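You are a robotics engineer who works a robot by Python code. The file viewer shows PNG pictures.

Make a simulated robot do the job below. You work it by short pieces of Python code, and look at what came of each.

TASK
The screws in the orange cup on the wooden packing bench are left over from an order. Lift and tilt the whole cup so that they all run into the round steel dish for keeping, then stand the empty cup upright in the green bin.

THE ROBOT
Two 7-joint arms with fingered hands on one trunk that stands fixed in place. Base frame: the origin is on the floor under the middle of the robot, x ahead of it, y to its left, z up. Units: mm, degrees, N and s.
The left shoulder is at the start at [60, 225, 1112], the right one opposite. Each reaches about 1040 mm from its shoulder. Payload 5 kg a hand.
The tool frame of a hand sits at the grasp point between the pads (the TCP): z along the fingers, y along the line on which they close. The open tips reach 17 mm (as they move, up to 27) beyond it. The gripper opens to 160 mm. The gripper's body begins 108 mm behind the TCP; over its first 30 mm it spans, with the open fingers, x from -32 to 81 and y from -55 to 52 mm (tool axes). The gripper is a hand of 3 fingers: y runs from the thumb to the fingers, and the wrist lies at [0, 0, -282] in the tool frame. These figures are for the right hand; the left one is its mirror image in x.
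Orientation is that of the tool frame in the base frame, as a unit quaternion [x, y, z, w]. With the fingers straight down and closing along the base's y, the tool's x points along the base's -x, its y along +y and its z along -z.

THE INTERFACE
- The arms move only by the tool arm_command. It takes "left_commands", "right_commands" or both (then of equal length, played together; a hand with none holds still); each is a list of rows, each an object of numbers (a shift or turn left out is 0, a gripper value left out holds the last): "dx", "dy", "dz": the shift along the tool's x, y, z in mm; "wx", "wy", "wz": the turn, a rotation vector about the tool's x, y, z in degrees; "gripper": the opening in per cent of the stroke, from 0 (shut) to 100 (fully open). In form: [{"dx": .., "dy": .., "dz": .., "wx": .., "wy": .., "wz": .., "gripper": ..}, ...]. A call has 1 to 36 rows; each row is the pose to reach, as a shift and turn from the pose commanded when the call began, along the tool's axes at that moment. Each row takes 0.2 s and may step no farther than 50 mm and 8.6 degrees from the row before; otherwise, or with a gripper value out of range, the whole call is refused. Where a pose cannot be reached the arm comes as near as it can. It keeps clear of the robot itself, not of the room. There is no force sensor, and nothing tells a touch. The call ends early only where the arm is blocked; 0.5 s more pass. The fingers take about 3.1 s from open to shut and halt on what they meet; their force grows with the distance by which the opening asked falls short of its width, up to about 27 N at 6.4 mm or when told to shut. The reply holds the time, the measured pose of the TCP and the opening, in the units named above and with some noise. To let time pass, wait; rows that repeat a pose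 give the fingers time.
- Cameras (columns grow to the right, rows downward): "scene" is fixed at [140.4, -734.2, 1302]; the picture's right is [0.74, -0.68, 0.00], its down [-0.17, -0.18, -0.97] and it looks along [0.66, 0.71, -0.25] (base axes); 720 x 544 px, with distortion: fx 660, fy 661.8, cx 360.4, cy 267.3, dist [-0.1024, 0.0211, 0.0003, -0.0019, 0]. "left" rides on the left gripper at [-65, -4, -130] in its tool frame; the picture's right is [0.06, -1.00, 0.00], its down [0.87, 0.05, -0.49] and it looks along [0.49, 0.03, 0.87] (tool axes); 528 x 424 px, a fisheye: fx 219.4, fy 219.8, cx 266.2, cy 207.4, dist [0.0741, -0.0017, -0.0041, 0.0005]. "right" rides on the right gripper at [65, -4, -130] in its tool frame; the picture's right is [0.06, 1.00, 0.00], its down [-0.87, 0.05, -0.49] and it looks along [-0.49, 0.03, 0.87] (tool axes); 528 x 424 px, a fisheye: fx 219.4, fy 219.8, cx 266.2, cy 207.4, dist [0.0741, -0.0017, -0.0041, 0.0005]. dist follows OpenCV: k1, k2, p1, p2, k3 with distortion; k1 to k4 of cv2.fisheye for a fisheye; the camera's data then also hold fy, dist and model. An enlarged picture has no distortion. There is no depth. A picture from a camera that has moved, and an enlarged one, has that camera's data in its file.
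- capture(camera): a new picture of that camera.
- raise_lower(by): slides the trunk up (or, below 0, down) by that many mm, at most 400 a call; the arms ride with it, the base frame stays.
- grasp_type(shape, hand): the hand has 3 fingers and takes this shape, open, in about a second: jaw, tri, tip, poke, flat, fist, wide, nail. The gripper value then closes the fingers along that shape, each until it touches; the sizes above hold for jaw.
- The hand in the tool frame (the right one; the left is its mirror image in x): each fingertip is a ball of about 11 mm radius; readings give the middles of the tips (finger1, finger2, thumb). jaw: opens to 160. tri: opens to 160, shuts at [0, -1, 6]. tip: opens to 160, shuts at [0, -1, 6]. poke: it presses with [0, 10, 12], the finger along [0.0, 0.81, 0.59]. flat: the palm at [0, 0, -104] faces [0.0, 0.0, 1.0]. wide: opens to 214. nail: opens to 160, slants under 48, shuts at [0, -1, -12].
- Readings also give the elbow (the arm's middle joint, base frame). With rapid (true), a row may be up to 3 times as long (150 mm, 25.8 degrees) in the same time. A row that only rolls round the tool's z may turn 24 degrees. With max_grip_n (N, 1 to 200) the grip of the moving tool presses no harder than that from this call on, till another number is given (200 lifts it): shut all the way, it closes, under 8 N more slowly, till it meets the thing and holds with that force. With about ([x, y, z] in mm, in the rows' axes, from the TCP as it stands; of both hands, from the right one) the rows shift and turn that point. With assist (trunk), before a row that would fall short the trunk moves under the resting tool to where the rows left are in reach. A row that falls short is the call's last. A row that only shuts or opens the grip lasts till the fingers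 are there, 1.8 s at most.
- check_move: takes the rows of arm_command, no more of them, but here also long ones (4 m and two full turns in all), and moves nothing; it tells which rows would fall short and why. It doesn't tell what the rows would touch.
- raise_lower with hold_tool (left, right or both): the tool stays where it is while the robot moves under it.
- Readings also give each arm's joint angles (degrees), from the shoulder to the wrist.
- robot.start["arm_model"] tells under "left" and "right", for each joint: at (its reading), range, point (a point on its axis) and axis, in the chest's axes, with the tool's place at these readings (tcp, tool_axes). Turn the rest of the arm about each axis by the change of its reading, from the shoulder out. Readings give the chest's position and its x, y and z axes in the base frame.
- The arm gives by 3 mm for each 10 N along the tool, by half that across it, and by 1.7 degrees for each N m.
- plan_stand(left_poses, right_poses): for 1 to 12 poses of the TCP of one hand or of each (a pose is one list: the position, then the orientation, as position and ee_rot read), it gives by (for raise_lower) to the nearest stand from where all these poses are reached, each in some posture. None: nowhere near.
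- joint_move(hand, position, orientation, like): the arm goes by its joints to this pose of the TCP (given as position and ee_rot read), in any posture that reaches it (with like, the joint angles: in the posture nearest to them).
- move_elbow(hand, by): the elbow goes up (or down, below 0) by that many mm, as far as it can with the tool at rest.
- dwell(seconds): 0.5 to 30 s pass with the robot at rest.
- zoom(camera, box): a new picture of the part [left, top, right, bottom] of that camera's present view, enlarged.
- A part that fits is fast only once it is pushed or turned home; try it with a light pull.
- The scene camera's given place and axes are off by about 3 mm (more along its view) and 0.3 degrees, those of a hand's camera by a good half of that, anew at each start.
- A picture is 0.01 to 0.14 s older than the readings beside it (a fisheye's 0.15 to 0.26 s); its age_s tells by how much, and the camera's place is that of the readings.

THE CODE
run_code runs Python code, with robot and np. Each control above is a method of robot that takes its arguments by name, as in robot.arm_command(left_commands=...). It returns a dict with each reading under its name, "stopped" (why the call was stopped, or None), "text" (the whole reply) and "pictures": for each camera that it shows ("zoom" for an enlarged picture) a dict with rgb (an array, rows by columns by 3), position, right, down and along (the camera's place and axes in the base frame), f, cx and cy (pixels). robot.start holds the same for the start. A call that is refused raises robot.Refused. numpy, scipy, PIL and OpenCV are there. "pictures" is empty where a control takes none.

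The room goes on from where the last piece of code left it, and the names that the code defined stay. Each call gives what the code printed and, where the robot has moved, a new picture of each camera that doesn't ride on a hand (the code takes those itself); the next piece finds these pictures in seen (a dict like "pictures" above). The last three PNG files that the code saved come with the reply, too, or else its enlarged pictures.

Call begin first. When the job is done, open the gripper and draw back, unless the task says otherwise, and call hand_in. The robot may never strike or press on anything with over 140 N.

Request:
begin()

```text
The code runs in /workdir/runs/start0.
clock: 0.0
left_position: [576.3, 42.6, 1215.4]
left_ee_rot: [0.001, 1.0, -0.001, 0.0]
left_opening: 160.1
left_shape: jaw
left_fingertips: [[-14.4, 91.3, 6.1], [14.3, 91.2, 6.3], [0.3, -92.1, 4.7]]
left_joint angles: [-36.5, 27.6, -6.9, 74.1, -48.4, 106.5, 87.8]
left_elbow: [238.4, 221.6, 1473.2]
right_position: [510.4, -374.7, 1253.5]
right_ee_rot: [0.001, 1.0, 0.0, 0.0]
right_opening: 159.9
right_shape: jaw
right_fingertips: [[14.7, 90.1, 6.5], [-15.0, 89.8, 7.2], [0.4, -91.9, 5.4]]
right_joint angles: [3.9, 4.1, 5.1, 83.0, -57.2, 112.4, -126.6]
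right_elbow: [127.1, -359.9, 1485.3]
trunk travel left (down, up): [-500.0, 90.0]
chest position: [21.6, 0.4, 1116.2]
chest axes: [[0.9998, 0.0, -0.021], [0.0, 1.0, 0.0001], [0.021, -0.0001, 0.9998]]
at 0 s; pictures: scene
```

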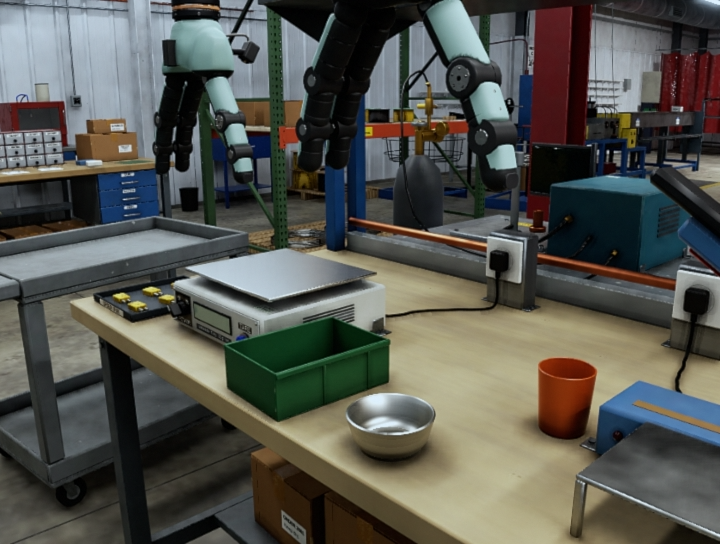

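```python
from PIL import Image
import json
print({k:v for k,v in robot.start.items() if k not in('pictures','text')})
P={}
for c in ['left','right','scene']:
    r=robot.capture(camera=c)
    p=r['pictures'][c]; P[c]=p
    print(c,{k:v for k,v in p.items() if k!='rgb'})
    Image.fromarray(p['rgb']).resize((p['rgb'].shape[1]*2,p['rgb'].shape[0]*2),Image.LANCZOS).save(c+'.png')
```

```text
{'stopped': None, 'clock': 0.0, 'left_position': [576.3, 42.6, 1215.4], 'left_ee_rot': [0.001, 1.0, -0.001, 0.0], 'left_opening': 160.1, 'left_shape': 'jaw', 'left_fingertips': [[-14.4, 91.3, 6.1], [14.3, 91.2, 6.3], [0.3, -92.1, 4.7]], 'left_joint angles': [-36.5, 27.6, -6.9, 74.1, -48.4, 106.5, 87.8], 'left_elbow': [238.4, 221.6, 1473.2], 'right_position': [510.4, -374.7, 1253.5], 'right_ee_rot': [0.001, 1.0, 0.0, 0.0], 'right_opening': 159.9, 'right_shape': 'jaw', 'right_fingertips': [[14.7, 90.1, 6.5], [-15.0, 89.8, 7.2], [0.4, -91.9, 5.4]], 'right_joint angles': [3.9, 4.1, 5.1, 83.0, -57.2, 112.4, -126.6], 'right_elbow': [127.1, -359.9, 1485.3], 'trunk travel left (down, up)': [-500.0, 90.0], 'chest position': [21.6, 0.4, 1116.2], 'chest axes': [[0.9998, 0.0, -0.021], [0.0, 1.0, 0.0001], [0.021, -0.0001, 0.9998]], 'arm_model': {'left': {'at': [-36.51, 27.56, -6.87, 74.06, -48.42, 106.47, 87.81], 'range': [[-129.0, 129.0], [-84.0, 118.0], [-147.0, 147.0], [2.0, 147.0], [-164.0, 164.0], [-164.0, 164.0], [-172.0, 172.0]], 'point': [[40.1, 166.3, -163.8], [36.7, 224.9, -3.4], [79.1, 230.4, 109.2], [208.7, 221.4, 361.6], [309.7, 169.7, 399.3], [514.2, 43.6, 399.0], [517.1, 43.4, 329.0]], 'axis': [[-0.0198, 0.343, 0.9392], [0.6006, 0.755, -0.2631], [-0.3523, -0.0455, -0.9348], [0.5105, 0.8278, -0.2327], [-0.851, 0.5251, 0.0013], [-0.0524, 0.8662, 0.4969], [-0.0415, 0.0018, 0.9992]], 'slides':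 [False, False, False, False, False, False, False], 'tcp': [525.9, 43.0, 117.5], 'tool_axes': [[-0.9992, 0.0016, -0.0415], [0.0017, 1.0, -0.0017], [0.0415, -0.0018, -0.9992]]}, 'right': {'at': [3.91, 4.07, 5.07, 83.01, -57.2, 112.37, -126.64], 'range': [[-129.0, 129.0], [-84.0, 118.0], [-147.0, 147.0], [2.0, 147.0], [-164.0, 164.0], [-164.0, 164.0], [-172.0, 172.0]], 'point': [[40.1, -166.2, -163.8], [36.7, -224.7, -3.4], [42.8, -266.5, 109.5], [96.0, -362.2, 371.3], [206.0, -375.7, 416.3], [445.6, -375.5, 434.5], [448.5, -375.5, 364.6]], 'axis': [[0.0198, 0.3428, -0.9392], [0.0609, 0.9372, 0.3434], [0.0511, -0.3465, 0.9367], [-0.0274, 0.937, 0.3482], [0.9971, 0.001, 0.0759], [0.5374, 0.6943, -0.4788], [0.0407, -0.0001, -0.9992]], 'slides': [False, False, False, False, False, False, False], 'tcp': [457.1, -375.5, 153.0], 'tool_axes': [[-0.9992, 0.0009, -0.0407], [0.0009, 1.0, -0.0001], [0.0407, -0.0001, -0.9992]]}}}
left {'position': array([ 640.5,   38.3, 1344.8]), 'right': array([-6.520e-02, -9.979e-01,  6.000e-04]), 'down': array([-0.8684,  0.057 ,  0.4926]), 'along': array([-0.4916,  0.0316, -0.8702]), 'f': 219.4, 'cx': 266.2, 'cy': 207.4, 'fy': 219.8, 'dist': array([ 0.0741, -0.0017, -0.0041,  0.0005]), 'model': 'fisheye', 'age_s': 0.217}
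right {'position': array([ 443.5, -378.8, 1385.3]), 'right': array([-6.030e-02,  9.982e-01,  7.000e-04]), 'down': array([0.87  , 0.0521, 0.4904]), 'along': array([ 0.4895,  0.0302, -0.8715]), 'f': 219.4, 'cx': 266.2, 'cy': 207.4, 'fy': 219.8, 'dist': array([ 0.0741, -0.0017, -0.0041,  0.0005]), 'model': 'fisheye', 'age_s': 0.189}
scene {'position': array([ 140.4, -734.2, 1302. ]), 'right': array([ 0.7358, -0.6772,  0.    ]), 'down': array([-0.1681, -0.1827, -0.9687]), 'along': array([ 0.656 ,  0.7127, -0.2482]), 'f': 660.0, 'cx': 360.4, 'cy': 267.3, 'fy': 661.8, 'dist': array([-0.1024,  0.0211,  0.0003, -0.0019,  0.    ]), 'model': 'radial', 'age_s': 0.097}
at 0 s; pictures: left.png, right.png, scene.png
```

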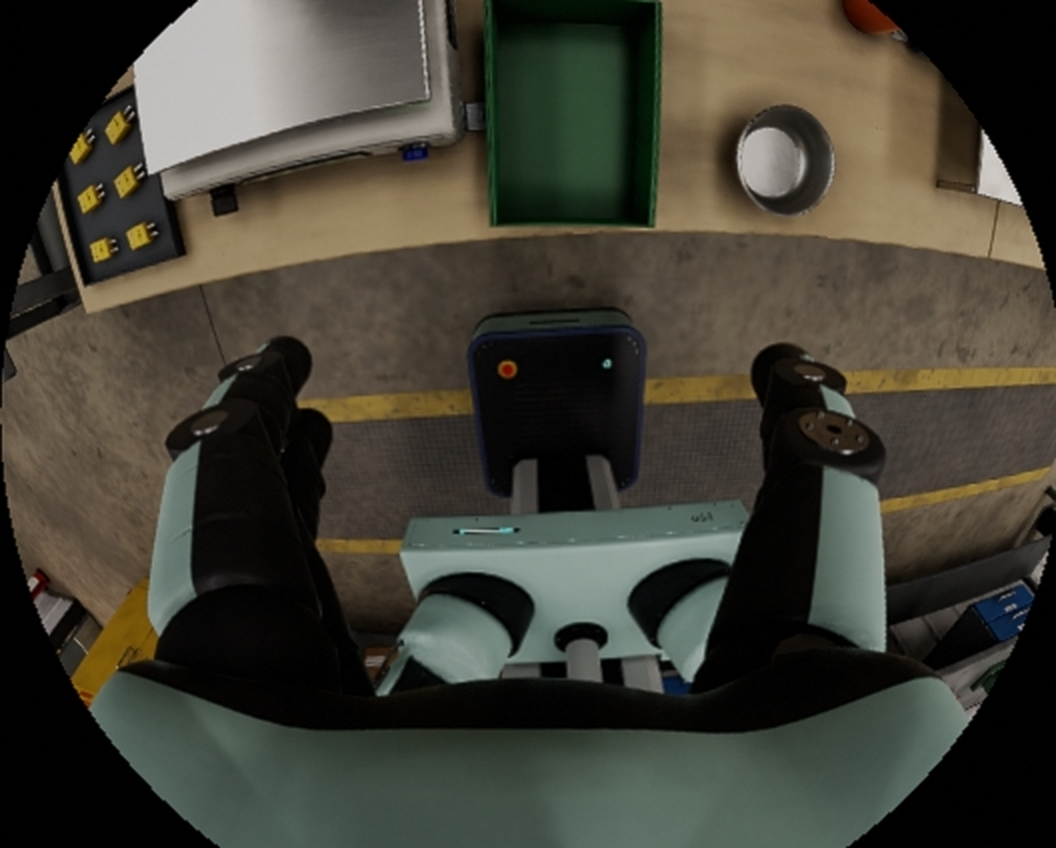

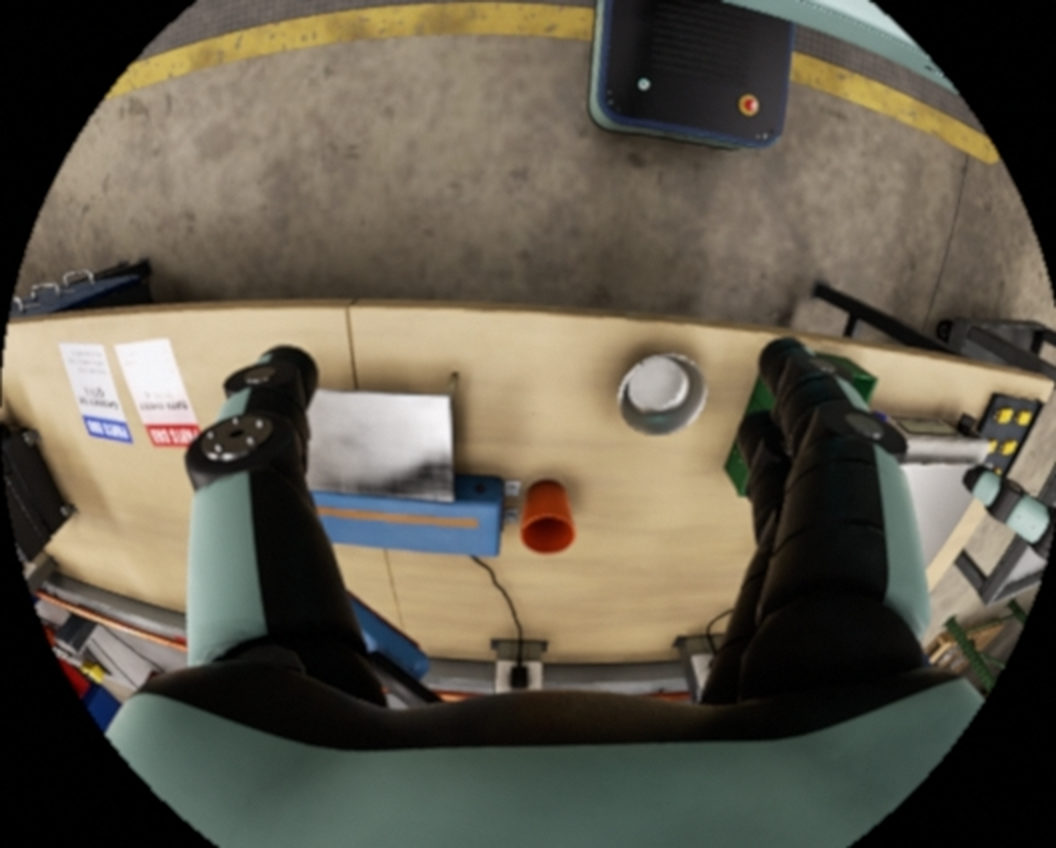

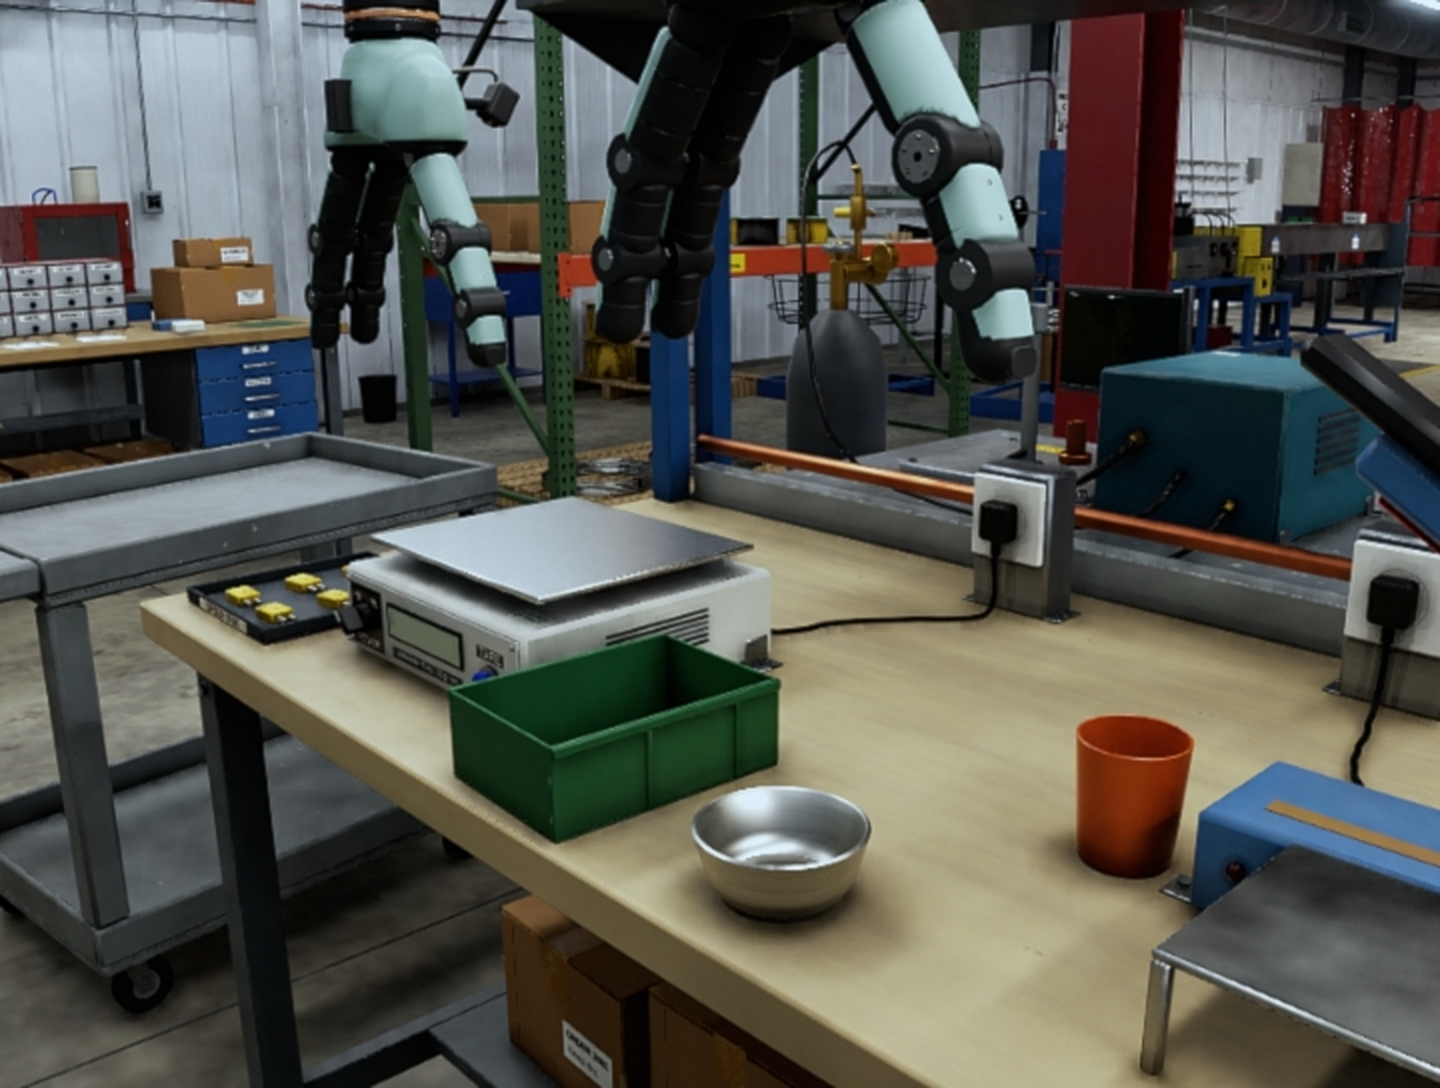

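```python
import cv2
from scipy.spatial.transform import Rotation as Rot
np.set_printoptions(precision=1,suppress=True,linewidth=160)
def camR(p): return np.array([p['right'],p['down'],p['along']],float)
def Kmat(p): return np.array([[p['f'],0,p['cx']],[0,p.get('fy',p['f']),p['cy']],[0,0,1.]])
def ray(p,uv):
    uv=np.array(uv,float).reshape(-1,1,2)
    m=p.get('model')
    if m=='fisheye': n=cv2.fisheye.undistortPoints(uv,Kmat(p),np.array(p['dist'],float))
    elif m=='radial': n=cv2.undistortPoints(uv,Kmat(p),np.array(p['dist'],float))
    else: n=cv2.undistortPoints(uv,Kmat(p),None)
    n=n.reshape(-1,2); d=np.c_[n,np.ones(len(n))]@camR(p)
    d/=np.linalg.norm(d,axis=1)[:,None]
    return d.squeeze()
def proj(p,X):
    X=np.array(X,float).reshape(-1,3); c=(X-p['position'])@camR(p).T
    m=p.get('model')
    if m=='fisheye':
        r=np.hypot(c[:,0],c[:,1]); th=np.arctan2(r,c[:,2]); k=p['dist']
        td=th*(1+k[0]*th**2+k[1]*th**4+k[2]*th**6+k[3]*th**8)
        s=td/np.maximum(r,1e-9)
        return np.c_[p['f']*c[:,0]*s+p['cx'],p['fy']*c[:,1]*s+p['cy']].squeeze()
    d=np.array(p['dist'],float) if m=='radial' else None
    uv,_=cv2.projectPoints(c,np.zeros(3),np.zeros(3),Kmat(p),d)
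    return uv.reshape(-1,2).squeeze()
def onz(p,uv,z):
    d=np.atleast_2d(ray(p,uv)); t=(z-p['position'][2])/d[:,2]
    return (p['position']+d*t[:,None]).squeeze()
def tri(*a):
    A=np.zeros((3,3));b=np.zeros(3)
    for p,uv in a:
        d=ray(p,uv);M=np.eye(3)-np.outer(d,d);A+=M;b+=M@p['position']
    X=np.linalg.solve(A,b)
    return X,[round(float(np.linalg.norm(np.cross(X-p['position'],ray(p,uv)))),1) for p,uv in a]
def save(p,name,s=2):
    im=Image.fromarray(p['rgb']); im.resize((int(im.width*s),int(im.height*s)),Image.LANCZOS).save(name+'.png')
def zoom(c,box,name,s=1):
    r=robot.zoom(camera=c,box=box); p=r['pictures']['zoom']; save(p,name,s); return p
L,Rr,S=P['left'],P['right'],P['scene']
h=lambda *a:(np.array(a)+.5)/2-.5
print('bin corner top near right',tri((L,h(656,226)),(S,h(554,750))))
print('bin corner top near left',tri((L,h(490,226)),(S,h(449,688))))
print('dish',tri((L,h(785,160)),(S,h(781,828)),(Rr,h(662,393))))
print('cup',tri((S,h(1135,738)),(Rr,h(547,533))))
Z1=zoom('scene',[500,330,660,450],'z1')
Z2=zoom('scene',[320,370,460,475],'z2')
Z3=zoom('right',[230,210,330,290],'z3')
print({k:v for k,v in Z1.items() if k!='rgb'},Z1['rgb'].shape)
```

```text
bin corner top near right (array([602.2, -68.4, 950.7]), [1.2, 1.2])
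bin corner top near left (array([609.6,  76.2, 951.4]), [2.1, 2.1])
dish (array([ 667.8, -209.4,  921.8]), [2.1, 5.2, 3.7])
cup (array([ 861.7, -337.8,  965.2]), [5.0, 5.0])
{'position': array([ 140.4, -734.2, 1302. ]), 'right': array([ 0.7, -0.7,  0. ]), 'down': array([-0.2, -0.2, -1. ]), 'along': array([ 0.7,  0.7, -0.2]), 'f': 2814.3, 'cx': -599.4, 'cy': -261.4, 'age_s': 0.097} (546, 720, 3)
at 0 s; pictures: z1.png, z2.png, z3.png
```

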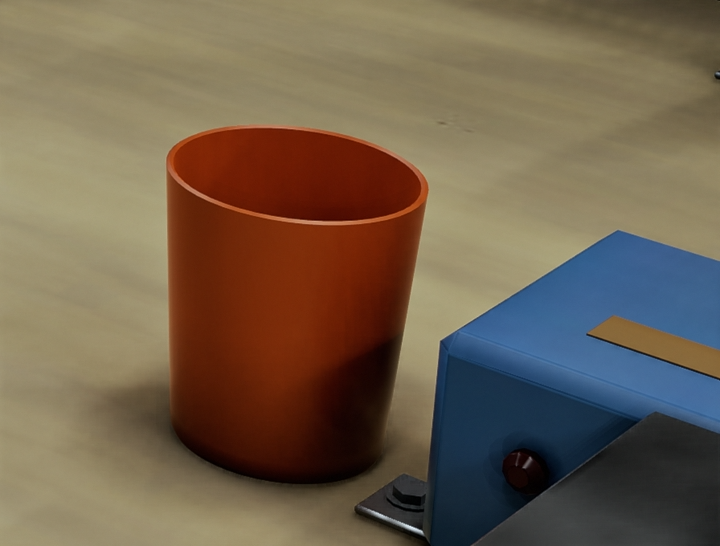

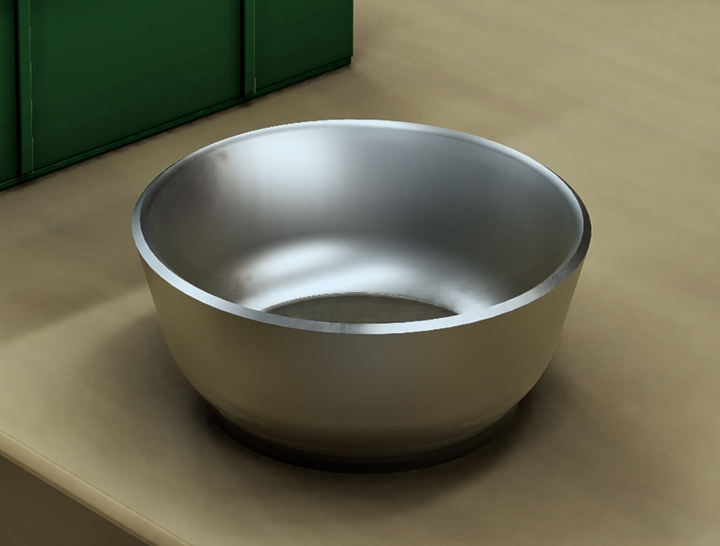

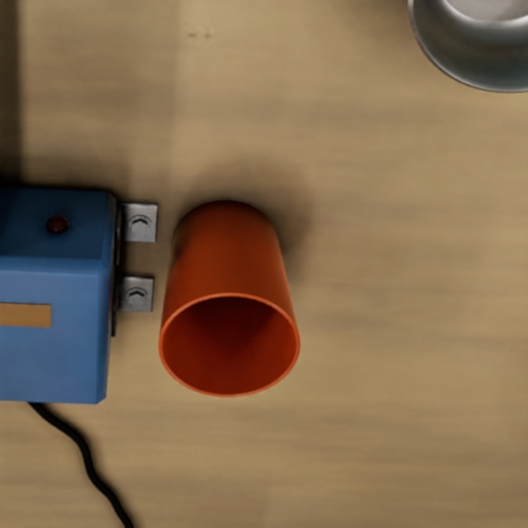

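```python
from scipy.optimize import least_squares
def fitcirc(obs,x0):
    def f(x):
        r=[]
        for p,pts in obs:
            X=np.atleast_2d(onz(p,pts,x[2])); r+=list(np.hypot(X[:,0]-x[0],X[:,1]-x[1])-x[3])
        return r
    s=least_squares(f,x0); return s.x,np.round(s.fun,1)
cuprimS=[(166,160),(200,133),(255,125),(330,133),(400,157),(429,187),(400,216),(330,225),(250,215),(190,190)]
cuprimR=[(158,340),(178,307),(225,292),(270,303),(300,345),(280,381),(230,397),(180,381)]
print('cup rim',fitcirc([(Z1,cuprimS),(Z3,cuprimR)],[860,-338,965,38]))
cupbS=[(172,425),(200,456),(250,477),(310,483),(360,474),(381,457)]
cupbR=[(175,228),(195,207),(225,200),(255,207),(274,226)]
print('cup base',fitcirc([(Z1,cupbS),(Z3,cupbR)],[860,-338,875,30]))
Z4=zoom('left',[350,35,440,125],'z4')
Z5=zoom('right',[290,160,370,240],'z5')
Z6=zoom('left',[225,0,355,130],'z6')
```

```text
cup rim (array([ 863.3, -336.9,  967.9,   37.3]), array([-4.2, -2.8,  0. ,  2. ,  4.1,  4.6,  2.8,  0.5, -1.5, -4.1, -4.2,  0.1,  3.2,  4.1,  4.3,  1.5, -3.1, -7.1]))
cup base (array([ 869.3, -335.2,  882.3,   35. ]), array([-6.4, -2.9,  0.3,  1. ,  1.2,  0.4, -4. ,  0.8,  3.2,  3.9,  2.4]))
at 0 s; pictures: z4.png, z5.png, z6.png
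```

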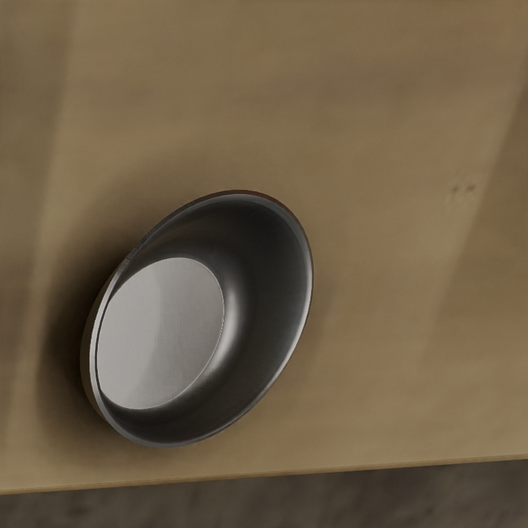

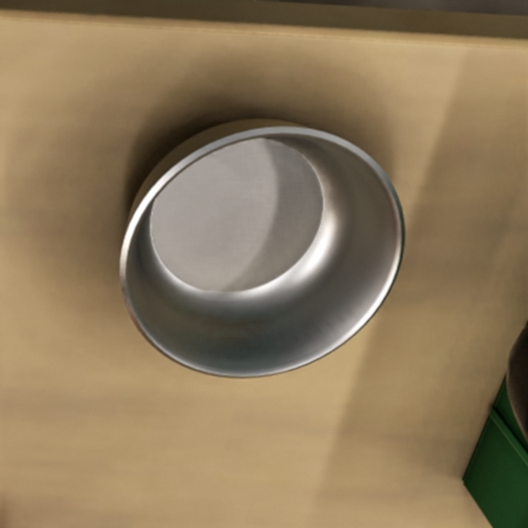

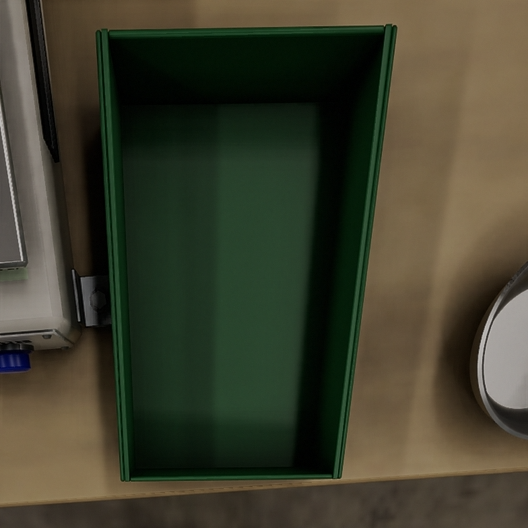

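```python
dS=[(132,225),(160,175),(230,137),(340,119),(450,130),(540,165),(591,228),(560,283),(470,320),(360,334),(250,318),(170,282)]
dL=[(235,190),(285,205),(313,280),(290,350),(230,423),(165,447),(110,422),(89,365),(105,295),(160,225)]
dR=[(120,270),(140,210),(200,150),(275,127),(350,144),(398,200),(403,255),(365,325),(300,367),(235,378),(160,350)]
for o in ([(Z2,dS),(Z4,dL),(Z5,dR)],[(Z2,dS),(Z4,dL)],[(Z2,dS),(Z5,dR)],[(Z4,dL),(Z5,dR)]):
    print(fitcirc(o,[668,-209,922,55]))
Z7=zoom('scene',[210,305,400,430],'z7')
for uv in [(97,30),(397,25),(342,478),(121,481)]: print(onz(Z6,uv,951))
```

```text
(array([ 668.6, -209.2,  926.1,   54.8]), array([-3.6, -4.3, -2.1,  1.1,  2.7,  3.7,  5.2,  4.4,  2.2,  1.8, -0.5, -2.3, -3.6, -2.9, -1.4, -2. ,  1.3,  2.7,  1.7,  0.8, -1.5, -4.2, -2.7, -3.4, -1.4,
        0.4,  1.5,  2.5,  3.2,  2.4,  1. , -0.2, -2.6]))
(array([ 668.7, -210.8,  926.2,   54.7]), array([-2.5, -2.8, -0.7,  2. ,  2.9,  3.2,  4. ,  3. ,  0.9,  0.9, -0.7, -1.9, -3.7, -3.8, -3. , -3.5,  0.5,  2.9,  2.8,  2.5,  0.1, -3.2]))
(array([ 671.6, -207.9,  924.4,   55.4]), array([-2.9, -3.4, -1.5,  1.2,  2.1,  2.6,  3.6,  2.8,  0.8,  0.9, -0.7, -2. , -2.8, -2.4,  0.3,  2.2,  2.7,  2.6,  2.3,  0.5, -1.6, -2.8, -4.4]))
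(array([ 666. , -207. ,  929.4,   53.9]), array([-0.7, -0.3, -0.1, -2. , -0.2,  0.7,  0.2,  0.5, -0.5, -1.9,  1.3, -0. ,  0.2,  0.2, -0.3, -0.4,  0.2,  0.5,  0.7,  1.2,  0.6]))
[804.   65.5 951. ]
[796.3 -77.6 951. ]
[598.9 -67.8 951. ]
[606.6  76.8 951. ]
at 0 s; pictures: z7.png
```

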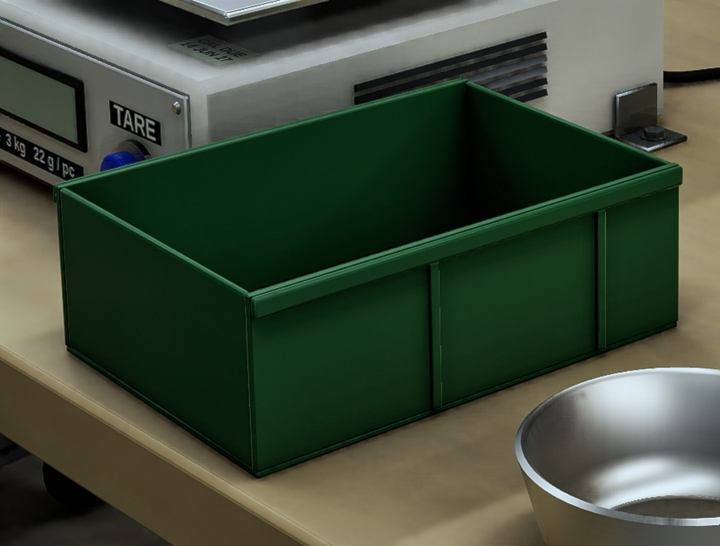

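```python
def onplane(p,uv,ax,v):
    d=ray(p,uv); return p['position']+d*(v-p['position'][ax])/d[ax]
print('bin top corner',tri((Z7,(252,295)),(Z6,(342,478))))
print('bin top corner far',tri((Z7,(681,166)),(Z6,(397,25))))
print('bin top corner far left',tri((Z7,(464,80)),(Z6,(97,30))))
print('bin top corner near left',tri((Z7,(54,187)),(Z6,(121,481))))
print('bin bottom',onplane(Z7,(257,477),0,603),onplane(Z7,(677,326),0,800))
print('knot in the wood',tri((Z1,(452,125)),(Z3,(200,32))), tri((Z4,(462,191)),(Z3,(200,32))))
print('sealer far top corner',tri((Z1,(618,231)),(Z3,(105,402))))
print('sealer near top corner',tri((Z1,(443,342)),(Z3,(111,263))))
print('upright base',onz(S,(335,250),882),'shelf', )
Z8=zoom('scene',[240,0,720,300],'z8',1.5)
Z9=zoom('right',[130,220,290,380],'z9',1.5)
```

```text
bin top corner (array([600.4, -68.3, 952.5]), [1.7, 1.7])
bin top corner far (array([799.1, -79.6, 951.4]), [3.2, 3.2])
bin top corner far left (array([807.3,  63.9, 950.3]), [3.2, 3.2])
bin top corner near left (array([608.2,  75.8, 949.9]), [2.0, 2.0])
bin bottom [603.  -66.8 881.5] [800.  -81.5 884.5]
knot in the wood (array([ 667. , -415. , 1052.9]), [62.6, 62.6]) (array([ 720.1, -355.6,  884.2]), [0.7, 0.7])
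sealer far top corner (array([ 939. , -401. ,  943.5]), [6.6, 6.6])
sealer near top corner (array([ 835.5, -399.8,  942.3]), [5.7, 5.7])
upright base [1331.5  667.   882. ] shelf
at 0 s; pictures: z8.png, z9.png
```

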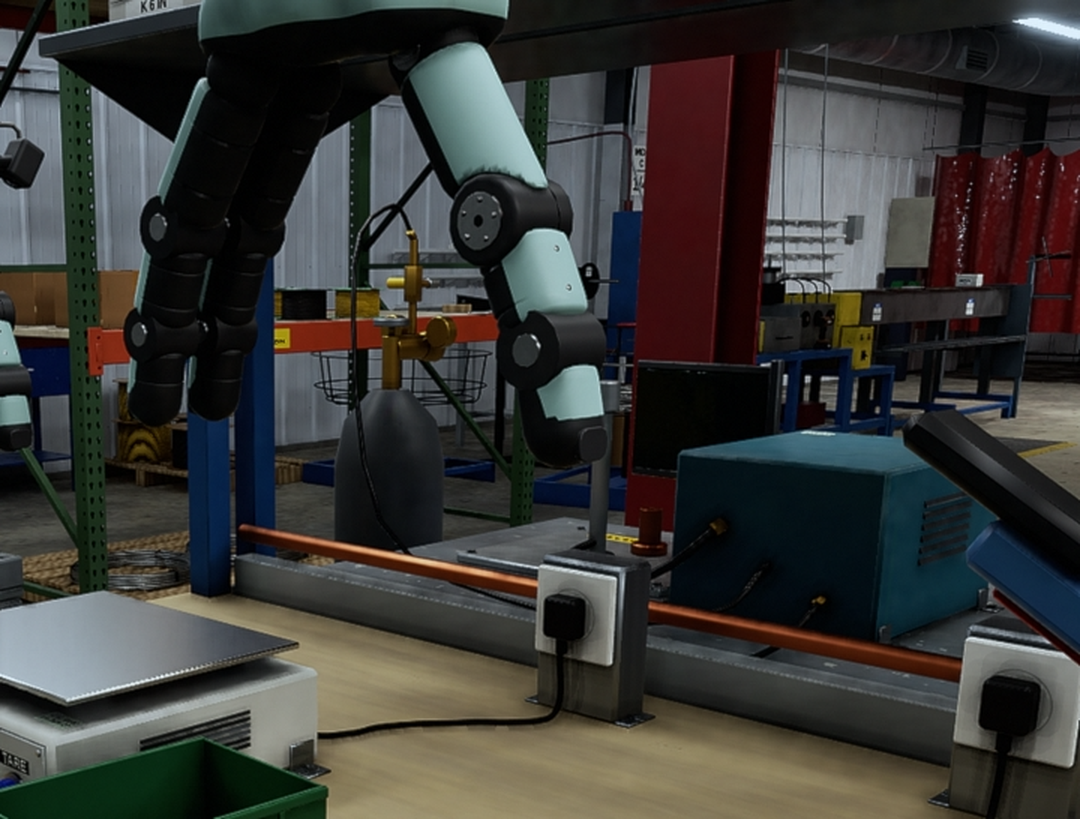

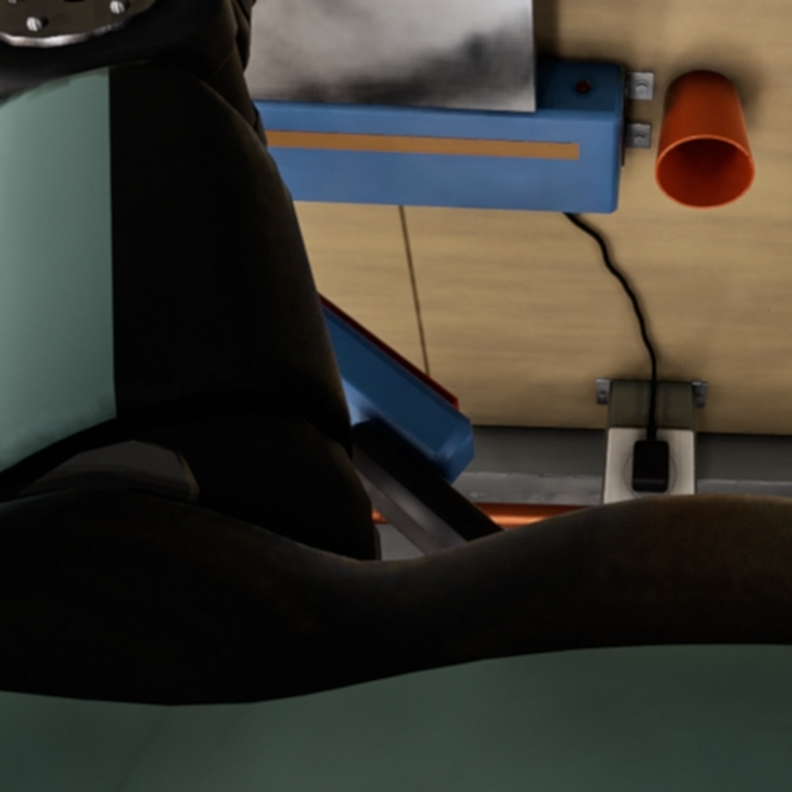

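```python
print('sealer handle tip',onplane(Z8,(905/1.5,425/1.5),0,880),'blue tip',onplane(Z8,(970/1.5,555/1.5),0,880))
print('shelf corner',onplane(Z8,(42/1.5,50/1.5),1,690))
AM=robot.start['arm_model']
ST=dict(robot.start)
def upd(r):
    for k,v in r.items():
        if k not in('pictures','text'): ST[k]=v
    return r
def fk(q,hand='right',chest=None,full=False):
    m=AM[hand]; R=np.eye(3); t=np.zeros(3); pts=[];axs=[]
    for i in range(7):
        a=np.array(m['axis'][i]);a=a/np.linalg.norm(a);p=np.array(m['point'][i])
        pts.append(R@p+t);axs.append(R@a)
        Ri=Rot.from_rotvec(a*np.radians(q[i]-m['at'][i])).as_matrix()
        t=R@(p-Ri@p)+t; R=R@Ri
    cp=np.array(ST['chest position'] if chest is None else chest); C=np.array(ST['chest axes']).T
    X=C@(R@np.array(m['tcp'])+t)+cp; T=C@R@np.array(m['tool_axes']).T
    if full: return X,T,np.array(pts)@C.T+cp,np.array(axs)@C.T
    return X,T
print(fk(ST['right_joint angles'],full=True)[::2])
RNG={hd:np.array(AM[hd]['range']) for hd in('left','right')}
def ik(X,T,q0,hand='right',chest=None,it=60):
    q=np.array(q0,float); lo,hi=RNG[hand].T
    for k in range(it):
        x,t,pts,axs=fk(q,hand,chest,True)
        e=np.r_[(X-x)/300,Rot.from_matrix(T@t.T).as_rotvec()]
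        if np.linalg.norm(e)<5e-4: break
        J=np.r_[np.cross(axs,x-pts).T/300,axs.T]
        mar=np.minimum(q-lo,hi-q); W=np.diag(np.clip(mar/30,0.02,1))
        dq=W@J.T@np.linalg.solve(J@W@J.T+1e-3*np.eye(6),e)
        dq=np.degrees(dq); dq*=min(1,15/np.abs(dq).max())
        q=np.clip(q+dq,lo,hi)
    return q,np.linalg.norm(e)
def Rz(a): return Rot.from_euler('z',a,degrees=True).as_matrix()
def Rax(ax,a): ax=np.array(ax,float); return Rot.from_rotvec(ax/np.linalg.norm(ax)*np.radians(a)).as_matrix()
def toolR(yaw,pitch,flip=False):
    # fingers point along azimuth yaw, pitch below horizontal; y horizontal
    z=np.array([np.cos(np.radians(pitch)),0,-np.sin(np.radians(pitch))]); y=np.array([0,-1. if flip else 1.,0])
    return Rz(yaw)@np.c_[np.cross(y,z),y,z]
print(np.round(toolR(0,40),2).tolist())
def pose(hand='right'): return np.array(ST[hand+'_position'],float),Rot.from_quat(ST[hand+'_ee_rot']).as_matrix()
```

```text
sealer handle tip [ 880.  -417.2 1223.5] blue tip [ 880.  -457.  1161.4]
shelf corner [1113.1  690.  1538.2]
(array([ 481.9, -374.7, 1259.5]), array([[  58.3, -165.8,  951.6],
       [  58.2, -224.3, 1112. ],
       [  66.8, -266.1, 1224.7],
       [ 125.6, -361.8, 1485.3],
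       [ 236.5, -375.2, 1528. ],
       [ 476.5, -374.8, 1541.2],
       [ 477.9, -374.8, 1471.2]]))
[[-0.64, 0.0, 0.77], [0.0, 1.0, 0.0], [-0.77, 0.0, -0.64]]
at 0 s; pictures: none, as the robot has not moved
```

```python
# correction of the model (trunk lean) so that it matches the reading
_fk0=fk
x0,t0=_fk0(ST['right_joint angles']); xr,tr=pose()
CR=tr@t0.T; Ct=xr-CR@x0
def fk(q,hand='right',chest=None,full=False):
    o=_fk0(q,hand,chest,full)
    if full: return CR@o[0]+Ct,CR@o[1],o[2]@CR.T+Ct,o[3]@CR.T
    return CR@o[0]+Ct,CR@o[1]
print(fk(ST['left_joint angles'],'left')[0],ST['left_position'])
CUP=np.array([863,-337,883.]); DISH=np.array([667,-208,883.]); BIN=np.array([703,-2,883.])
def pourpose(theta,az,phi,p,flip,lipz=None,back=20,gh=20):
    # az: pour azimuth; hand yaw = az-phi ; gh: grasp below rim
    d=np.array([np.cos(np.radians(az)),np.sin(np.radians(az)),0]); ax=np.cross([0,0,1],d)
    Rt=Rax(ax,theta); T=Rt@toolR(az-phi,p,flip)
    if lipz is None: lipz=np.interp(theta,[0,60,90,130],[1030,975,940,930])
    lip=DISH-d*back; lip[2]=lipz
    return lip+Rt@(-37*d+np.array([0,0,-gh])),T
q00=np.array(ST['right_joint angles'])
for flip in (True,False):
  for p in (40,):
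    qs=q00.copy()
    if flip: qs[6]+=180
    Xg=CUP+[0,0,70]
    qg,e=ik(Xg,toolR(0,p,flip),qs)
    print('flip',flip,'p',p,'grasp',qg,round(e,3))
    for phi in(-45,0,45):
      for az in (-135,-110,-90,-60,60,90,110,135):
        q=qg.copy(); X0,T0=pourpose(0,az,phi,p,flip); em=0;Q=[]
        for s in np.linspace(0,1,8):
            q,e=ik(Xg+(X0-Xg)*s,toolR((az-phi)*s,p,flip),q); em=max(em,e);Q.append(q)
        for th in range(0,141,10):
            q,e=ik(*pourpose(th,az,phi,p,flip),q); em=max(em,e);Q.append(q)
        Q=np.array(Q)
        if em<0.005:
            mar=np.minimum(Q-RNG['right'][:,0],RNG['right'][:,1]-Q).min(0)
            x,t,pts,_=fk(q,full=True)
            print(phi,az,'margin',mar.round(),'maxstep',np.abs(np.diff(Q[8:],axis=0)).max().round(),'min|j6|',np.abs(Q[:,5]).min().round(),'elbow',pts[3].round(),'wrist',pts[5].round())
```

```text
[ 577.8   43.4 1214.6] [576.3, 42.6, 1215.4]
flip True p 40 grasp [ -6.   42.1 -23.   93.6 -35.4 -10.8 120. ] 0.0
-45 -135 margin [53. 23. 56.  8. 98. 67.  0.] maxstep 45.0 min|j6| 4.0 elbow [ 208. -563.  933.] wrist [ 397. -262.  928.]
-45 -110 margin [ 43.  17.  61.  17. 111. 106.   8.] maxstep 42.0 min|j6| 1.0 elbow [ 145. -560.  899.] wrist [ 445. -371.  929.]
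-45 -90 margin [ 50.  40.  67.  26. 109. 112.  36.] maxstep 33.0 min|j6| 4.0 elbow [ 257. -588. 1122.] wrist [ 514. -437.  929.]
-45 -60 margin [ 52.  55.  77.  14. 129.  55.  51.] maxstep 23.0 min|j6| 2.0 elbow [ 390. -480. 1172.] wrist [ 649. -482.  929.]
0 -110 margin [ 71.  26.  55.  40. 111.  31.  21.] maxstep 12.0 min|j6| 2.0 elbow [ 427. -362. 1276.] wrist [ 572. -469.  969.]
0 -90 margin [ 65.  26.  57.  44. 129.  30.  23.] maxstep 9.0 min|j6| 5.0 elbow [ 441. -378. 1222.] wrist [ 667. -485.  969.]
0 90 margin [66. 39. 67. 50. 33. 20. 50.] maxstep 9.0 min|j6| 5.0 elbow [ 443.  -66. 1210.] wrist [667.  69. 969.]
0 110 margin [70. 48. 70. 46. 19. 27. 52.] maxstep 8.0 min|j6| 4.0 elbow [ 442. -106. 1259.] wrist [572.  52. 969.]
45 60 margin [ 65.  14.  79.  12. 104.  65.  52.] maxstep 15.0 min|j6| 2.0 elbow [ 341.   87. 1105.] wrist [649.  66. 929.]
45 110 margin [62. 50. 64. 19.  0. 37. 52.] maxstep 15.0 min|j6| 6.0 elbow [ 422.  -80. 1282.] wrist [445. -45. 929.]
flip False p 40 grasp [ -6.   42.1 -22.9  93.6 -35.4 -10.8 -60.1] 0.0
-45 -135 margin [ 61.  27.  57.   8.  99.  43. 101.] maxstep 40.0 min|j6| 4.0 elbow [ 404. -436. 1238.] wrist [ 397. -262.  928.]
-45 -110 margin [ 43.  17.  61.  17. 111. 106. 112.] maxstep 42.0 min|j6| 1.0 elbow [ 146. -560.  899.] wrist [ 445. -371.  928.]
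-45 -90 margin [ 50.  40.  67.  26. 109. 112.  64.] maxstep 33.0 min|j6| 4.0 elbow [ 257. -588. 1121.] wrist [ 514. -437.  928.]
-45 -60 margin [ 52.  55.  77.  14. 129.  55.  60.] maxstep 23.0 min|j6| 2.0 elbow [ 390. -480. 1172.] wrist [ 649. -482.  928.]
0 -110 margin [ 71.  26.  55.  40. 111.  31.  63.] maxstep 12.0 min|j6| 2.0 elbow [ 428. -360. 1276.] wrist [ 572. -469.  969.]
0 -90 margin [ 65.  26.  57.  44. 129.  30.  68.] maxstep 8.0 min|j6| 5.0 elbow [ 441. -378. 1222.] wrist [ 667. -485.  969.]
45 60 margin [ 65.  14.  79.  12. 104.  65.  22.] maxstep 15.0 min|j6| 2.0 elbow [ 341.   87. 1105.] wrist [649.  66. 928.]
45 110 margin [63. 50. 64. 19.  0. 37. 13.] maxstep 15.0 min|j6| 6.0 elbow [ 422.  -80. 1282.] wrist [445. -45. 929.]
at 0 s; pictures: none, as the robot has not moved
```

```python
from scipy.spatial.transform import Slerp
def rows_for(poses,hand='right',grip=None):
    X0,T0=pose(hand); rows=[]
    for X,T in poses:
        d=T0.T@(X-X0); w=Rot.from_matrix(T0.T@T).as_rotvec(degrees=True)
        r=dict(dx=float(d[0]),dy=float(d[1]),dz=float(d[2]),wx=float(w[0]),wy=float(w[1]),wz=float(w[2]))
        if grip is not None: r['gripper']=float(grip)
        rows.append(r)
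    return rows
def line(X1,T1=None,hand='right',v=25,w=5,start=None,nmin=2):
    X0,T0=pose(hand) if start is None else start
    X1=np.array(X1,float); T1=T0 if T1 is None else T1
    ang=np.degrees(Rot.from_matrix(T0.T@T1).magnitude())
    n=int(max(nmin,np.ceil(1.3*max(np.linalg.norm(X1-X0)/v,ang/w))))
    sl=Slerp([0,1],Rot.from_matrix([T0,T1])); out=[]
    for i in range(1,n+1):
        t=i/n; s=0.4*t+0.6*(3*t*t-2*t**3)
        out.append((X0+(X1-X0)*s,sl(min(s,1)).as_matrix()))
    return out
def status(hand='right'):
    print(hand,ST[hand+'_position'],'open',ST[hand+'_opening'],'q',ST[hand+'_joint angles'],'elbow',ST[hand+'_elbow'],'chest',ST['chest position'],'stopped',ST.get('stopped'),'t',ST['clock'])
def play(poses,hand='right',grip=None,quiet=False,**kw):
    for i in range(0,len(poses),36):
        r=upd(robot.arm_command(**{hand+'_commands':rows_for(poses[i:i+36],hand,grip)},**kw))
        if r['stopped']: print('STOPPED',r['text']); return r
    X,T=pose(hand)
    if not quiet:
        status(hand); print('  err',X-poses[-1][0],round(np.degrees(Rot.from_matrix(T.T@poses[-1][1]).magnitude()),2))
    return r
def check(poses,hand='right'):
    r=robot.check_move(**{hand+'_commands':rows_for(poses,hand)}); print(r['text']); return r
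def cap(c,name=None,s=2):
    p=robot.capture(camera=c)['pictures'][c]
    if name: save(p,name,s)
    return p
pl=line([480,330,1270],hand='left',v=35)
check(pl,'left')
play(pl,'left')
```

```text
every row is in reach
left fingertips at the last pose, as now bent (base frame): [[493.0, 422.0, 1262.0], [463.0, 422.0, 1262.0], [478.0, 239.0, 1263.0]]
left [477.7, 331.2, 1267.8] open 160.1 q [-23.1, -0.3, -15.4, 88.4, -57.8, 114.1, 58.7] elbow [94.9, 358.0, 1489.0] chest [23.3, 0.9, 1116.3] stopped None t 3.6
  err [-2.3  1.2 -2.2] 0.0
at 4 s; pictures: scene
```

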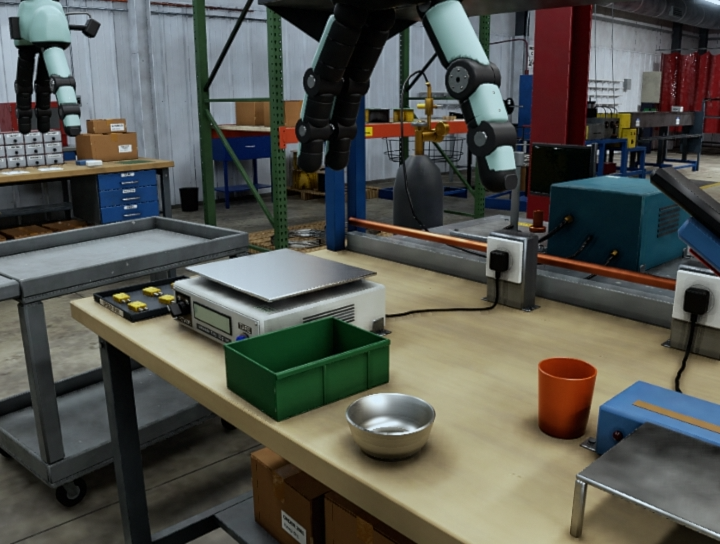

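```python
def simseq(q0,keys,chest=None,verbose=True):
    q=np.array(q0,float);allQ=[]
    for name,ps in keys:
        Q=[];em=0
        for X,T in ps:
            q,e=ik(X,T,q,chest=chest); Q.append(q);em=max(em,e)
        Q=np.array(Q); x,t,pts,_=fk(q,chest=chest,full=True)
        mar=np.minimum(Q-RNG['right'][:,0],RNG['right'][:,1]-Q).min(0)
        if verbose: print(f'{name:8s} e={em:.3f} q',q.round(),'mar',mar.round(),'step',np.abs(np.diff(Q,axis=0)).max().round(),'minj6',np.abs(Q[:,5]).min().round(),'elb',pts[3].round(),'wr',pts[5].round())
    return q
def ypath(Xa,ya,pa,Xb,yb,pb,n=20,flip=True):
    Xa=np.array(Xa,float);Xb=np.array(Xb,float)
    return [(Xa+(Xb-Xa)*s,toolR(ya+(yb-ya)*s,pa+(pb-pa)*s,flip)) for s in np.linspace(0,1,n+1)[1:]]
Xs=pose()[0]
for az in(-100,):
  for yb in (-60,0,70):
    Xp=pourpose(0,az,0,35,True)[0]
    keys=[('flip',ypath(Xs,180,90,[600,-300,1200],-45,90,30)),
      ('look',ypath([600,-300,1200],-45,90,CUP+[0,0,170],-45,35)),
      ('grasp',ypath(CUP+[0,0,170],-45,35,CUP+[0,0,70],-45,35)),
      ('carry',ypath(CUP+[0,0,150],-45,35,Xp,az,35)),
      ('pour',[pourpose(t,az,0,35,True) for t in range(0,141,5)]),
      ('back',[pourpose(t,az,0,35,True) for t in range(140,-1,-5)]),
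      ('bin',ypath(Xp,az,35,BIN+[0,0,170],yb,35,30)),
      ('down',ypath(BIN+[0,0,170],yb,35,BIN+[0,0,73],yb,35))]
    print(az,yb); simseq(ST['right_joint angles'],keys)
```

```text
-100 -60
flip     e=0.000 q [-11.  17.  -6.  78. -51. 104. 109.] mar [118.  88. 141.  64. 107.  52.  53.] step 8.0 minj6 104.0 elb [ 246. -327. 1470.] wr [ 600. -300. 1482.]
look     e=0.000 q [-38.  56. -54.  81. -54.  31. 172.] mar [91. 62. 93. 62. 83. 64.  0.] step 18.0 minj6 31.0 elb [ 383. -116. 1365.] wr [ 700. -174. 1215.]
grasp    e=0.000 q [-39.  72. -65.  83. -31.  17. 172.] mar [ 89.  46.  82.  64. 111. 134.   0.] step 1.0 minj6 17.0 elb [ 411.  -56. 1285.] wr [ 700. -174. 1115.]
carry    e=0.000 q [-48.  77. -56.  57. -50. 112. 170.] mar [ 80.  41.  86.  55. 114.  52.   0.] step 5.0 minj6 30.0 elb [ 380.    9. 1264.] wr [ 717.   75. 1172.]
pour     e=0.000 q [ 43.  54.  25.  87.  21.  83. 110.] mar [ 80.  41.  90.  54. 114.  52.   0.] step 7.0 minj6 58.0 elb [ 351. -507. 1225.] wr [ 619. -480.  994.]
back     e=0.000 q [-47.  76. -52.  57. -54. 113. 171.] mar [ 80.  42.  90.  54. 110.  51.   0.] step 7.0 minj6 58.0 elb [ 383.    2. 1268.] wr [ 717.   75. 1172.]
bin      e=0.000 q [-65.  71. -49.  70. -51.  82. 172.] mar [ 64.  42.  95.  56. 111.  52.   0.] step 1.0 minj6 82.0 elb [ 280.   59. 1327.] wr [ 588.  198. 1215.]
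down     e=0.000 q [-68.  85. -61.  73. -29.  71. 172.] mar [ 61.  33.  86.  68. 114.  83.   0.] step 1.0 minj6 71.0 elb [ 268.  111. 1248.] wr [ 588.  198. 1118.]
-100 0
flip     e=0.000 q [-11.  17.  -6.  78. -51. 104. 109.] mar [118.  88. 141.  64. 107.  52.  53.] step 8.0 minj6 104.0 elb [ 246. -327. 1470.] wr [ 600. -300. 1482.]
look     e=0.000 q [-38.  56. -54.  81. -54.  31. 172.] mar [91. 62. 93. 62. 83. 64.  0.] step 18.0 minj6 31.0 elb [ 383. -116. 1365.] wr [ 700. -174. 1215.]
grasp    e=0.000 q [-39.  72. -65.  83. -31.  17. 172.] mar [ 89.  46.  82.  64. 111. 134.   0.] step 1.0 minj6 17.0 elb [ 411.  -56. 1285.] wr [ 700. -174. 1115.]
carry    e=0.000 q [-48.  77. -56.  57. -50. 112. 170.] mar [ 80.  41.  86.  55. 114.  52.   0.] step 5.0 minj6 30.0 elb [ 380.    9. 1264.] wr [ 717.   75. 1172.]
pour     e=0.000 q [ 43.  54.  25.  87.  21.  83. 110.] mar [ 80.  41.  90.  54. 114.  52.   0.] step 7.0 minj6 58.0 elb [ 351. -507. 1225.] wr [ 619. -480.  994.]
back     e=0.000 q [-47.  76. -52.  57. -54. 113. 171.] mar [ 80.  42.  90.  54. 110.  51.   0.] step 7.0 minj6 58.0 elb [ 383.    2. 1268.] wr [ 717.   75. 1172.]
bin      e=0.000 q [-83.  61. -71. 118. -35. -13. 172.] mar [ 46.  42.  76.  29. 113.  56.   0.] step 5.0 minj6 2.0 elb [ 175.   43. 1404.] wr [ 472.   -2. 1215.]
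down     e=0.000 q [-79.  76. -68. 120. -17. -26. 172.] mar [ 47.  42.  76.  27. 130. 138.   0.] step 1.0 minj6 14.0 elb [ 201.  103. 1322.] wr [ 472.   -2. 1118.]
-100 70
flip     e=0.000 q [-11.  17.  -6.  78. -51. 104. 109.] mar [118.  88. 141.  64. 107.  52.  53.] step 8.0 minj6 104.0 elb [ 246. -327. 1470.] wr [ 600. -300. 1482.]
look     e=0.000 q [-38.  56. -54.  81. -54.  31. 172.] mar [91. 62. 93. 62. 83. 64.  0.] step 18.0 minj6 31.0 elb [ 383. -116. 1365.] wr [ 700. -174. 1215.]
grasp    e=0.000 q [-39.  72. -65.  83. -31.  17. 172.] mar [ 89.  46.  82.  64. 111. 134.   0.] step 1.0 minj6 17.0 elb [ 411.  -56. 1285.] wr [ 700. -174. 1115.]
carry    e=0.000 q [-48.  77. -56.  57. -50. 112. 170.] mar [ 80.  41.  86.  55. 114.  52.   0.] step 5.0 minj6 30.0 elb [ 380.    9. 1264.] wr [ 717.   75. 1172.]
pour     e=0.000 q [ 43.  54.  25.  87.  21.  83. 110.] mar [ 80.  41.  90.  54. 114.  52.   0.] step 7.0 minj6 58.0 elb [ 351. -507. 1225.] wr [ 619. -480.  994.]
back     e=0.000 q [-47.  76. -52.  57. -54. 113. 171.] mar [ 80.  42.  90.  54. 110.  51.   0.] step 7.0 minj6 58.0 elb [ 383.    2. 1268.] wr [ 717.   75. 1172.]
bin      e=0.000 q [-46.  53. -66. 100. -62. -89. 172.] mar [ 47.  42.  67.  20. 102.  60.   0.] step 9.0 minj6 1.0 elb [ 344. -101. 1399.] wr [ 624. -219. 1215.]
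down     e=0.000 q [ -44.   68.  -70.  102.  -43. -101.  168.] mar [ 82.  50.  77.  45. 103.  63.   0.] step 1.0 minj6 90.0 elb [ 386.  -47. 1318.] wr [ 624. -219. 1118.]
at 4 s; pictures: none, as the robot has not moved
```

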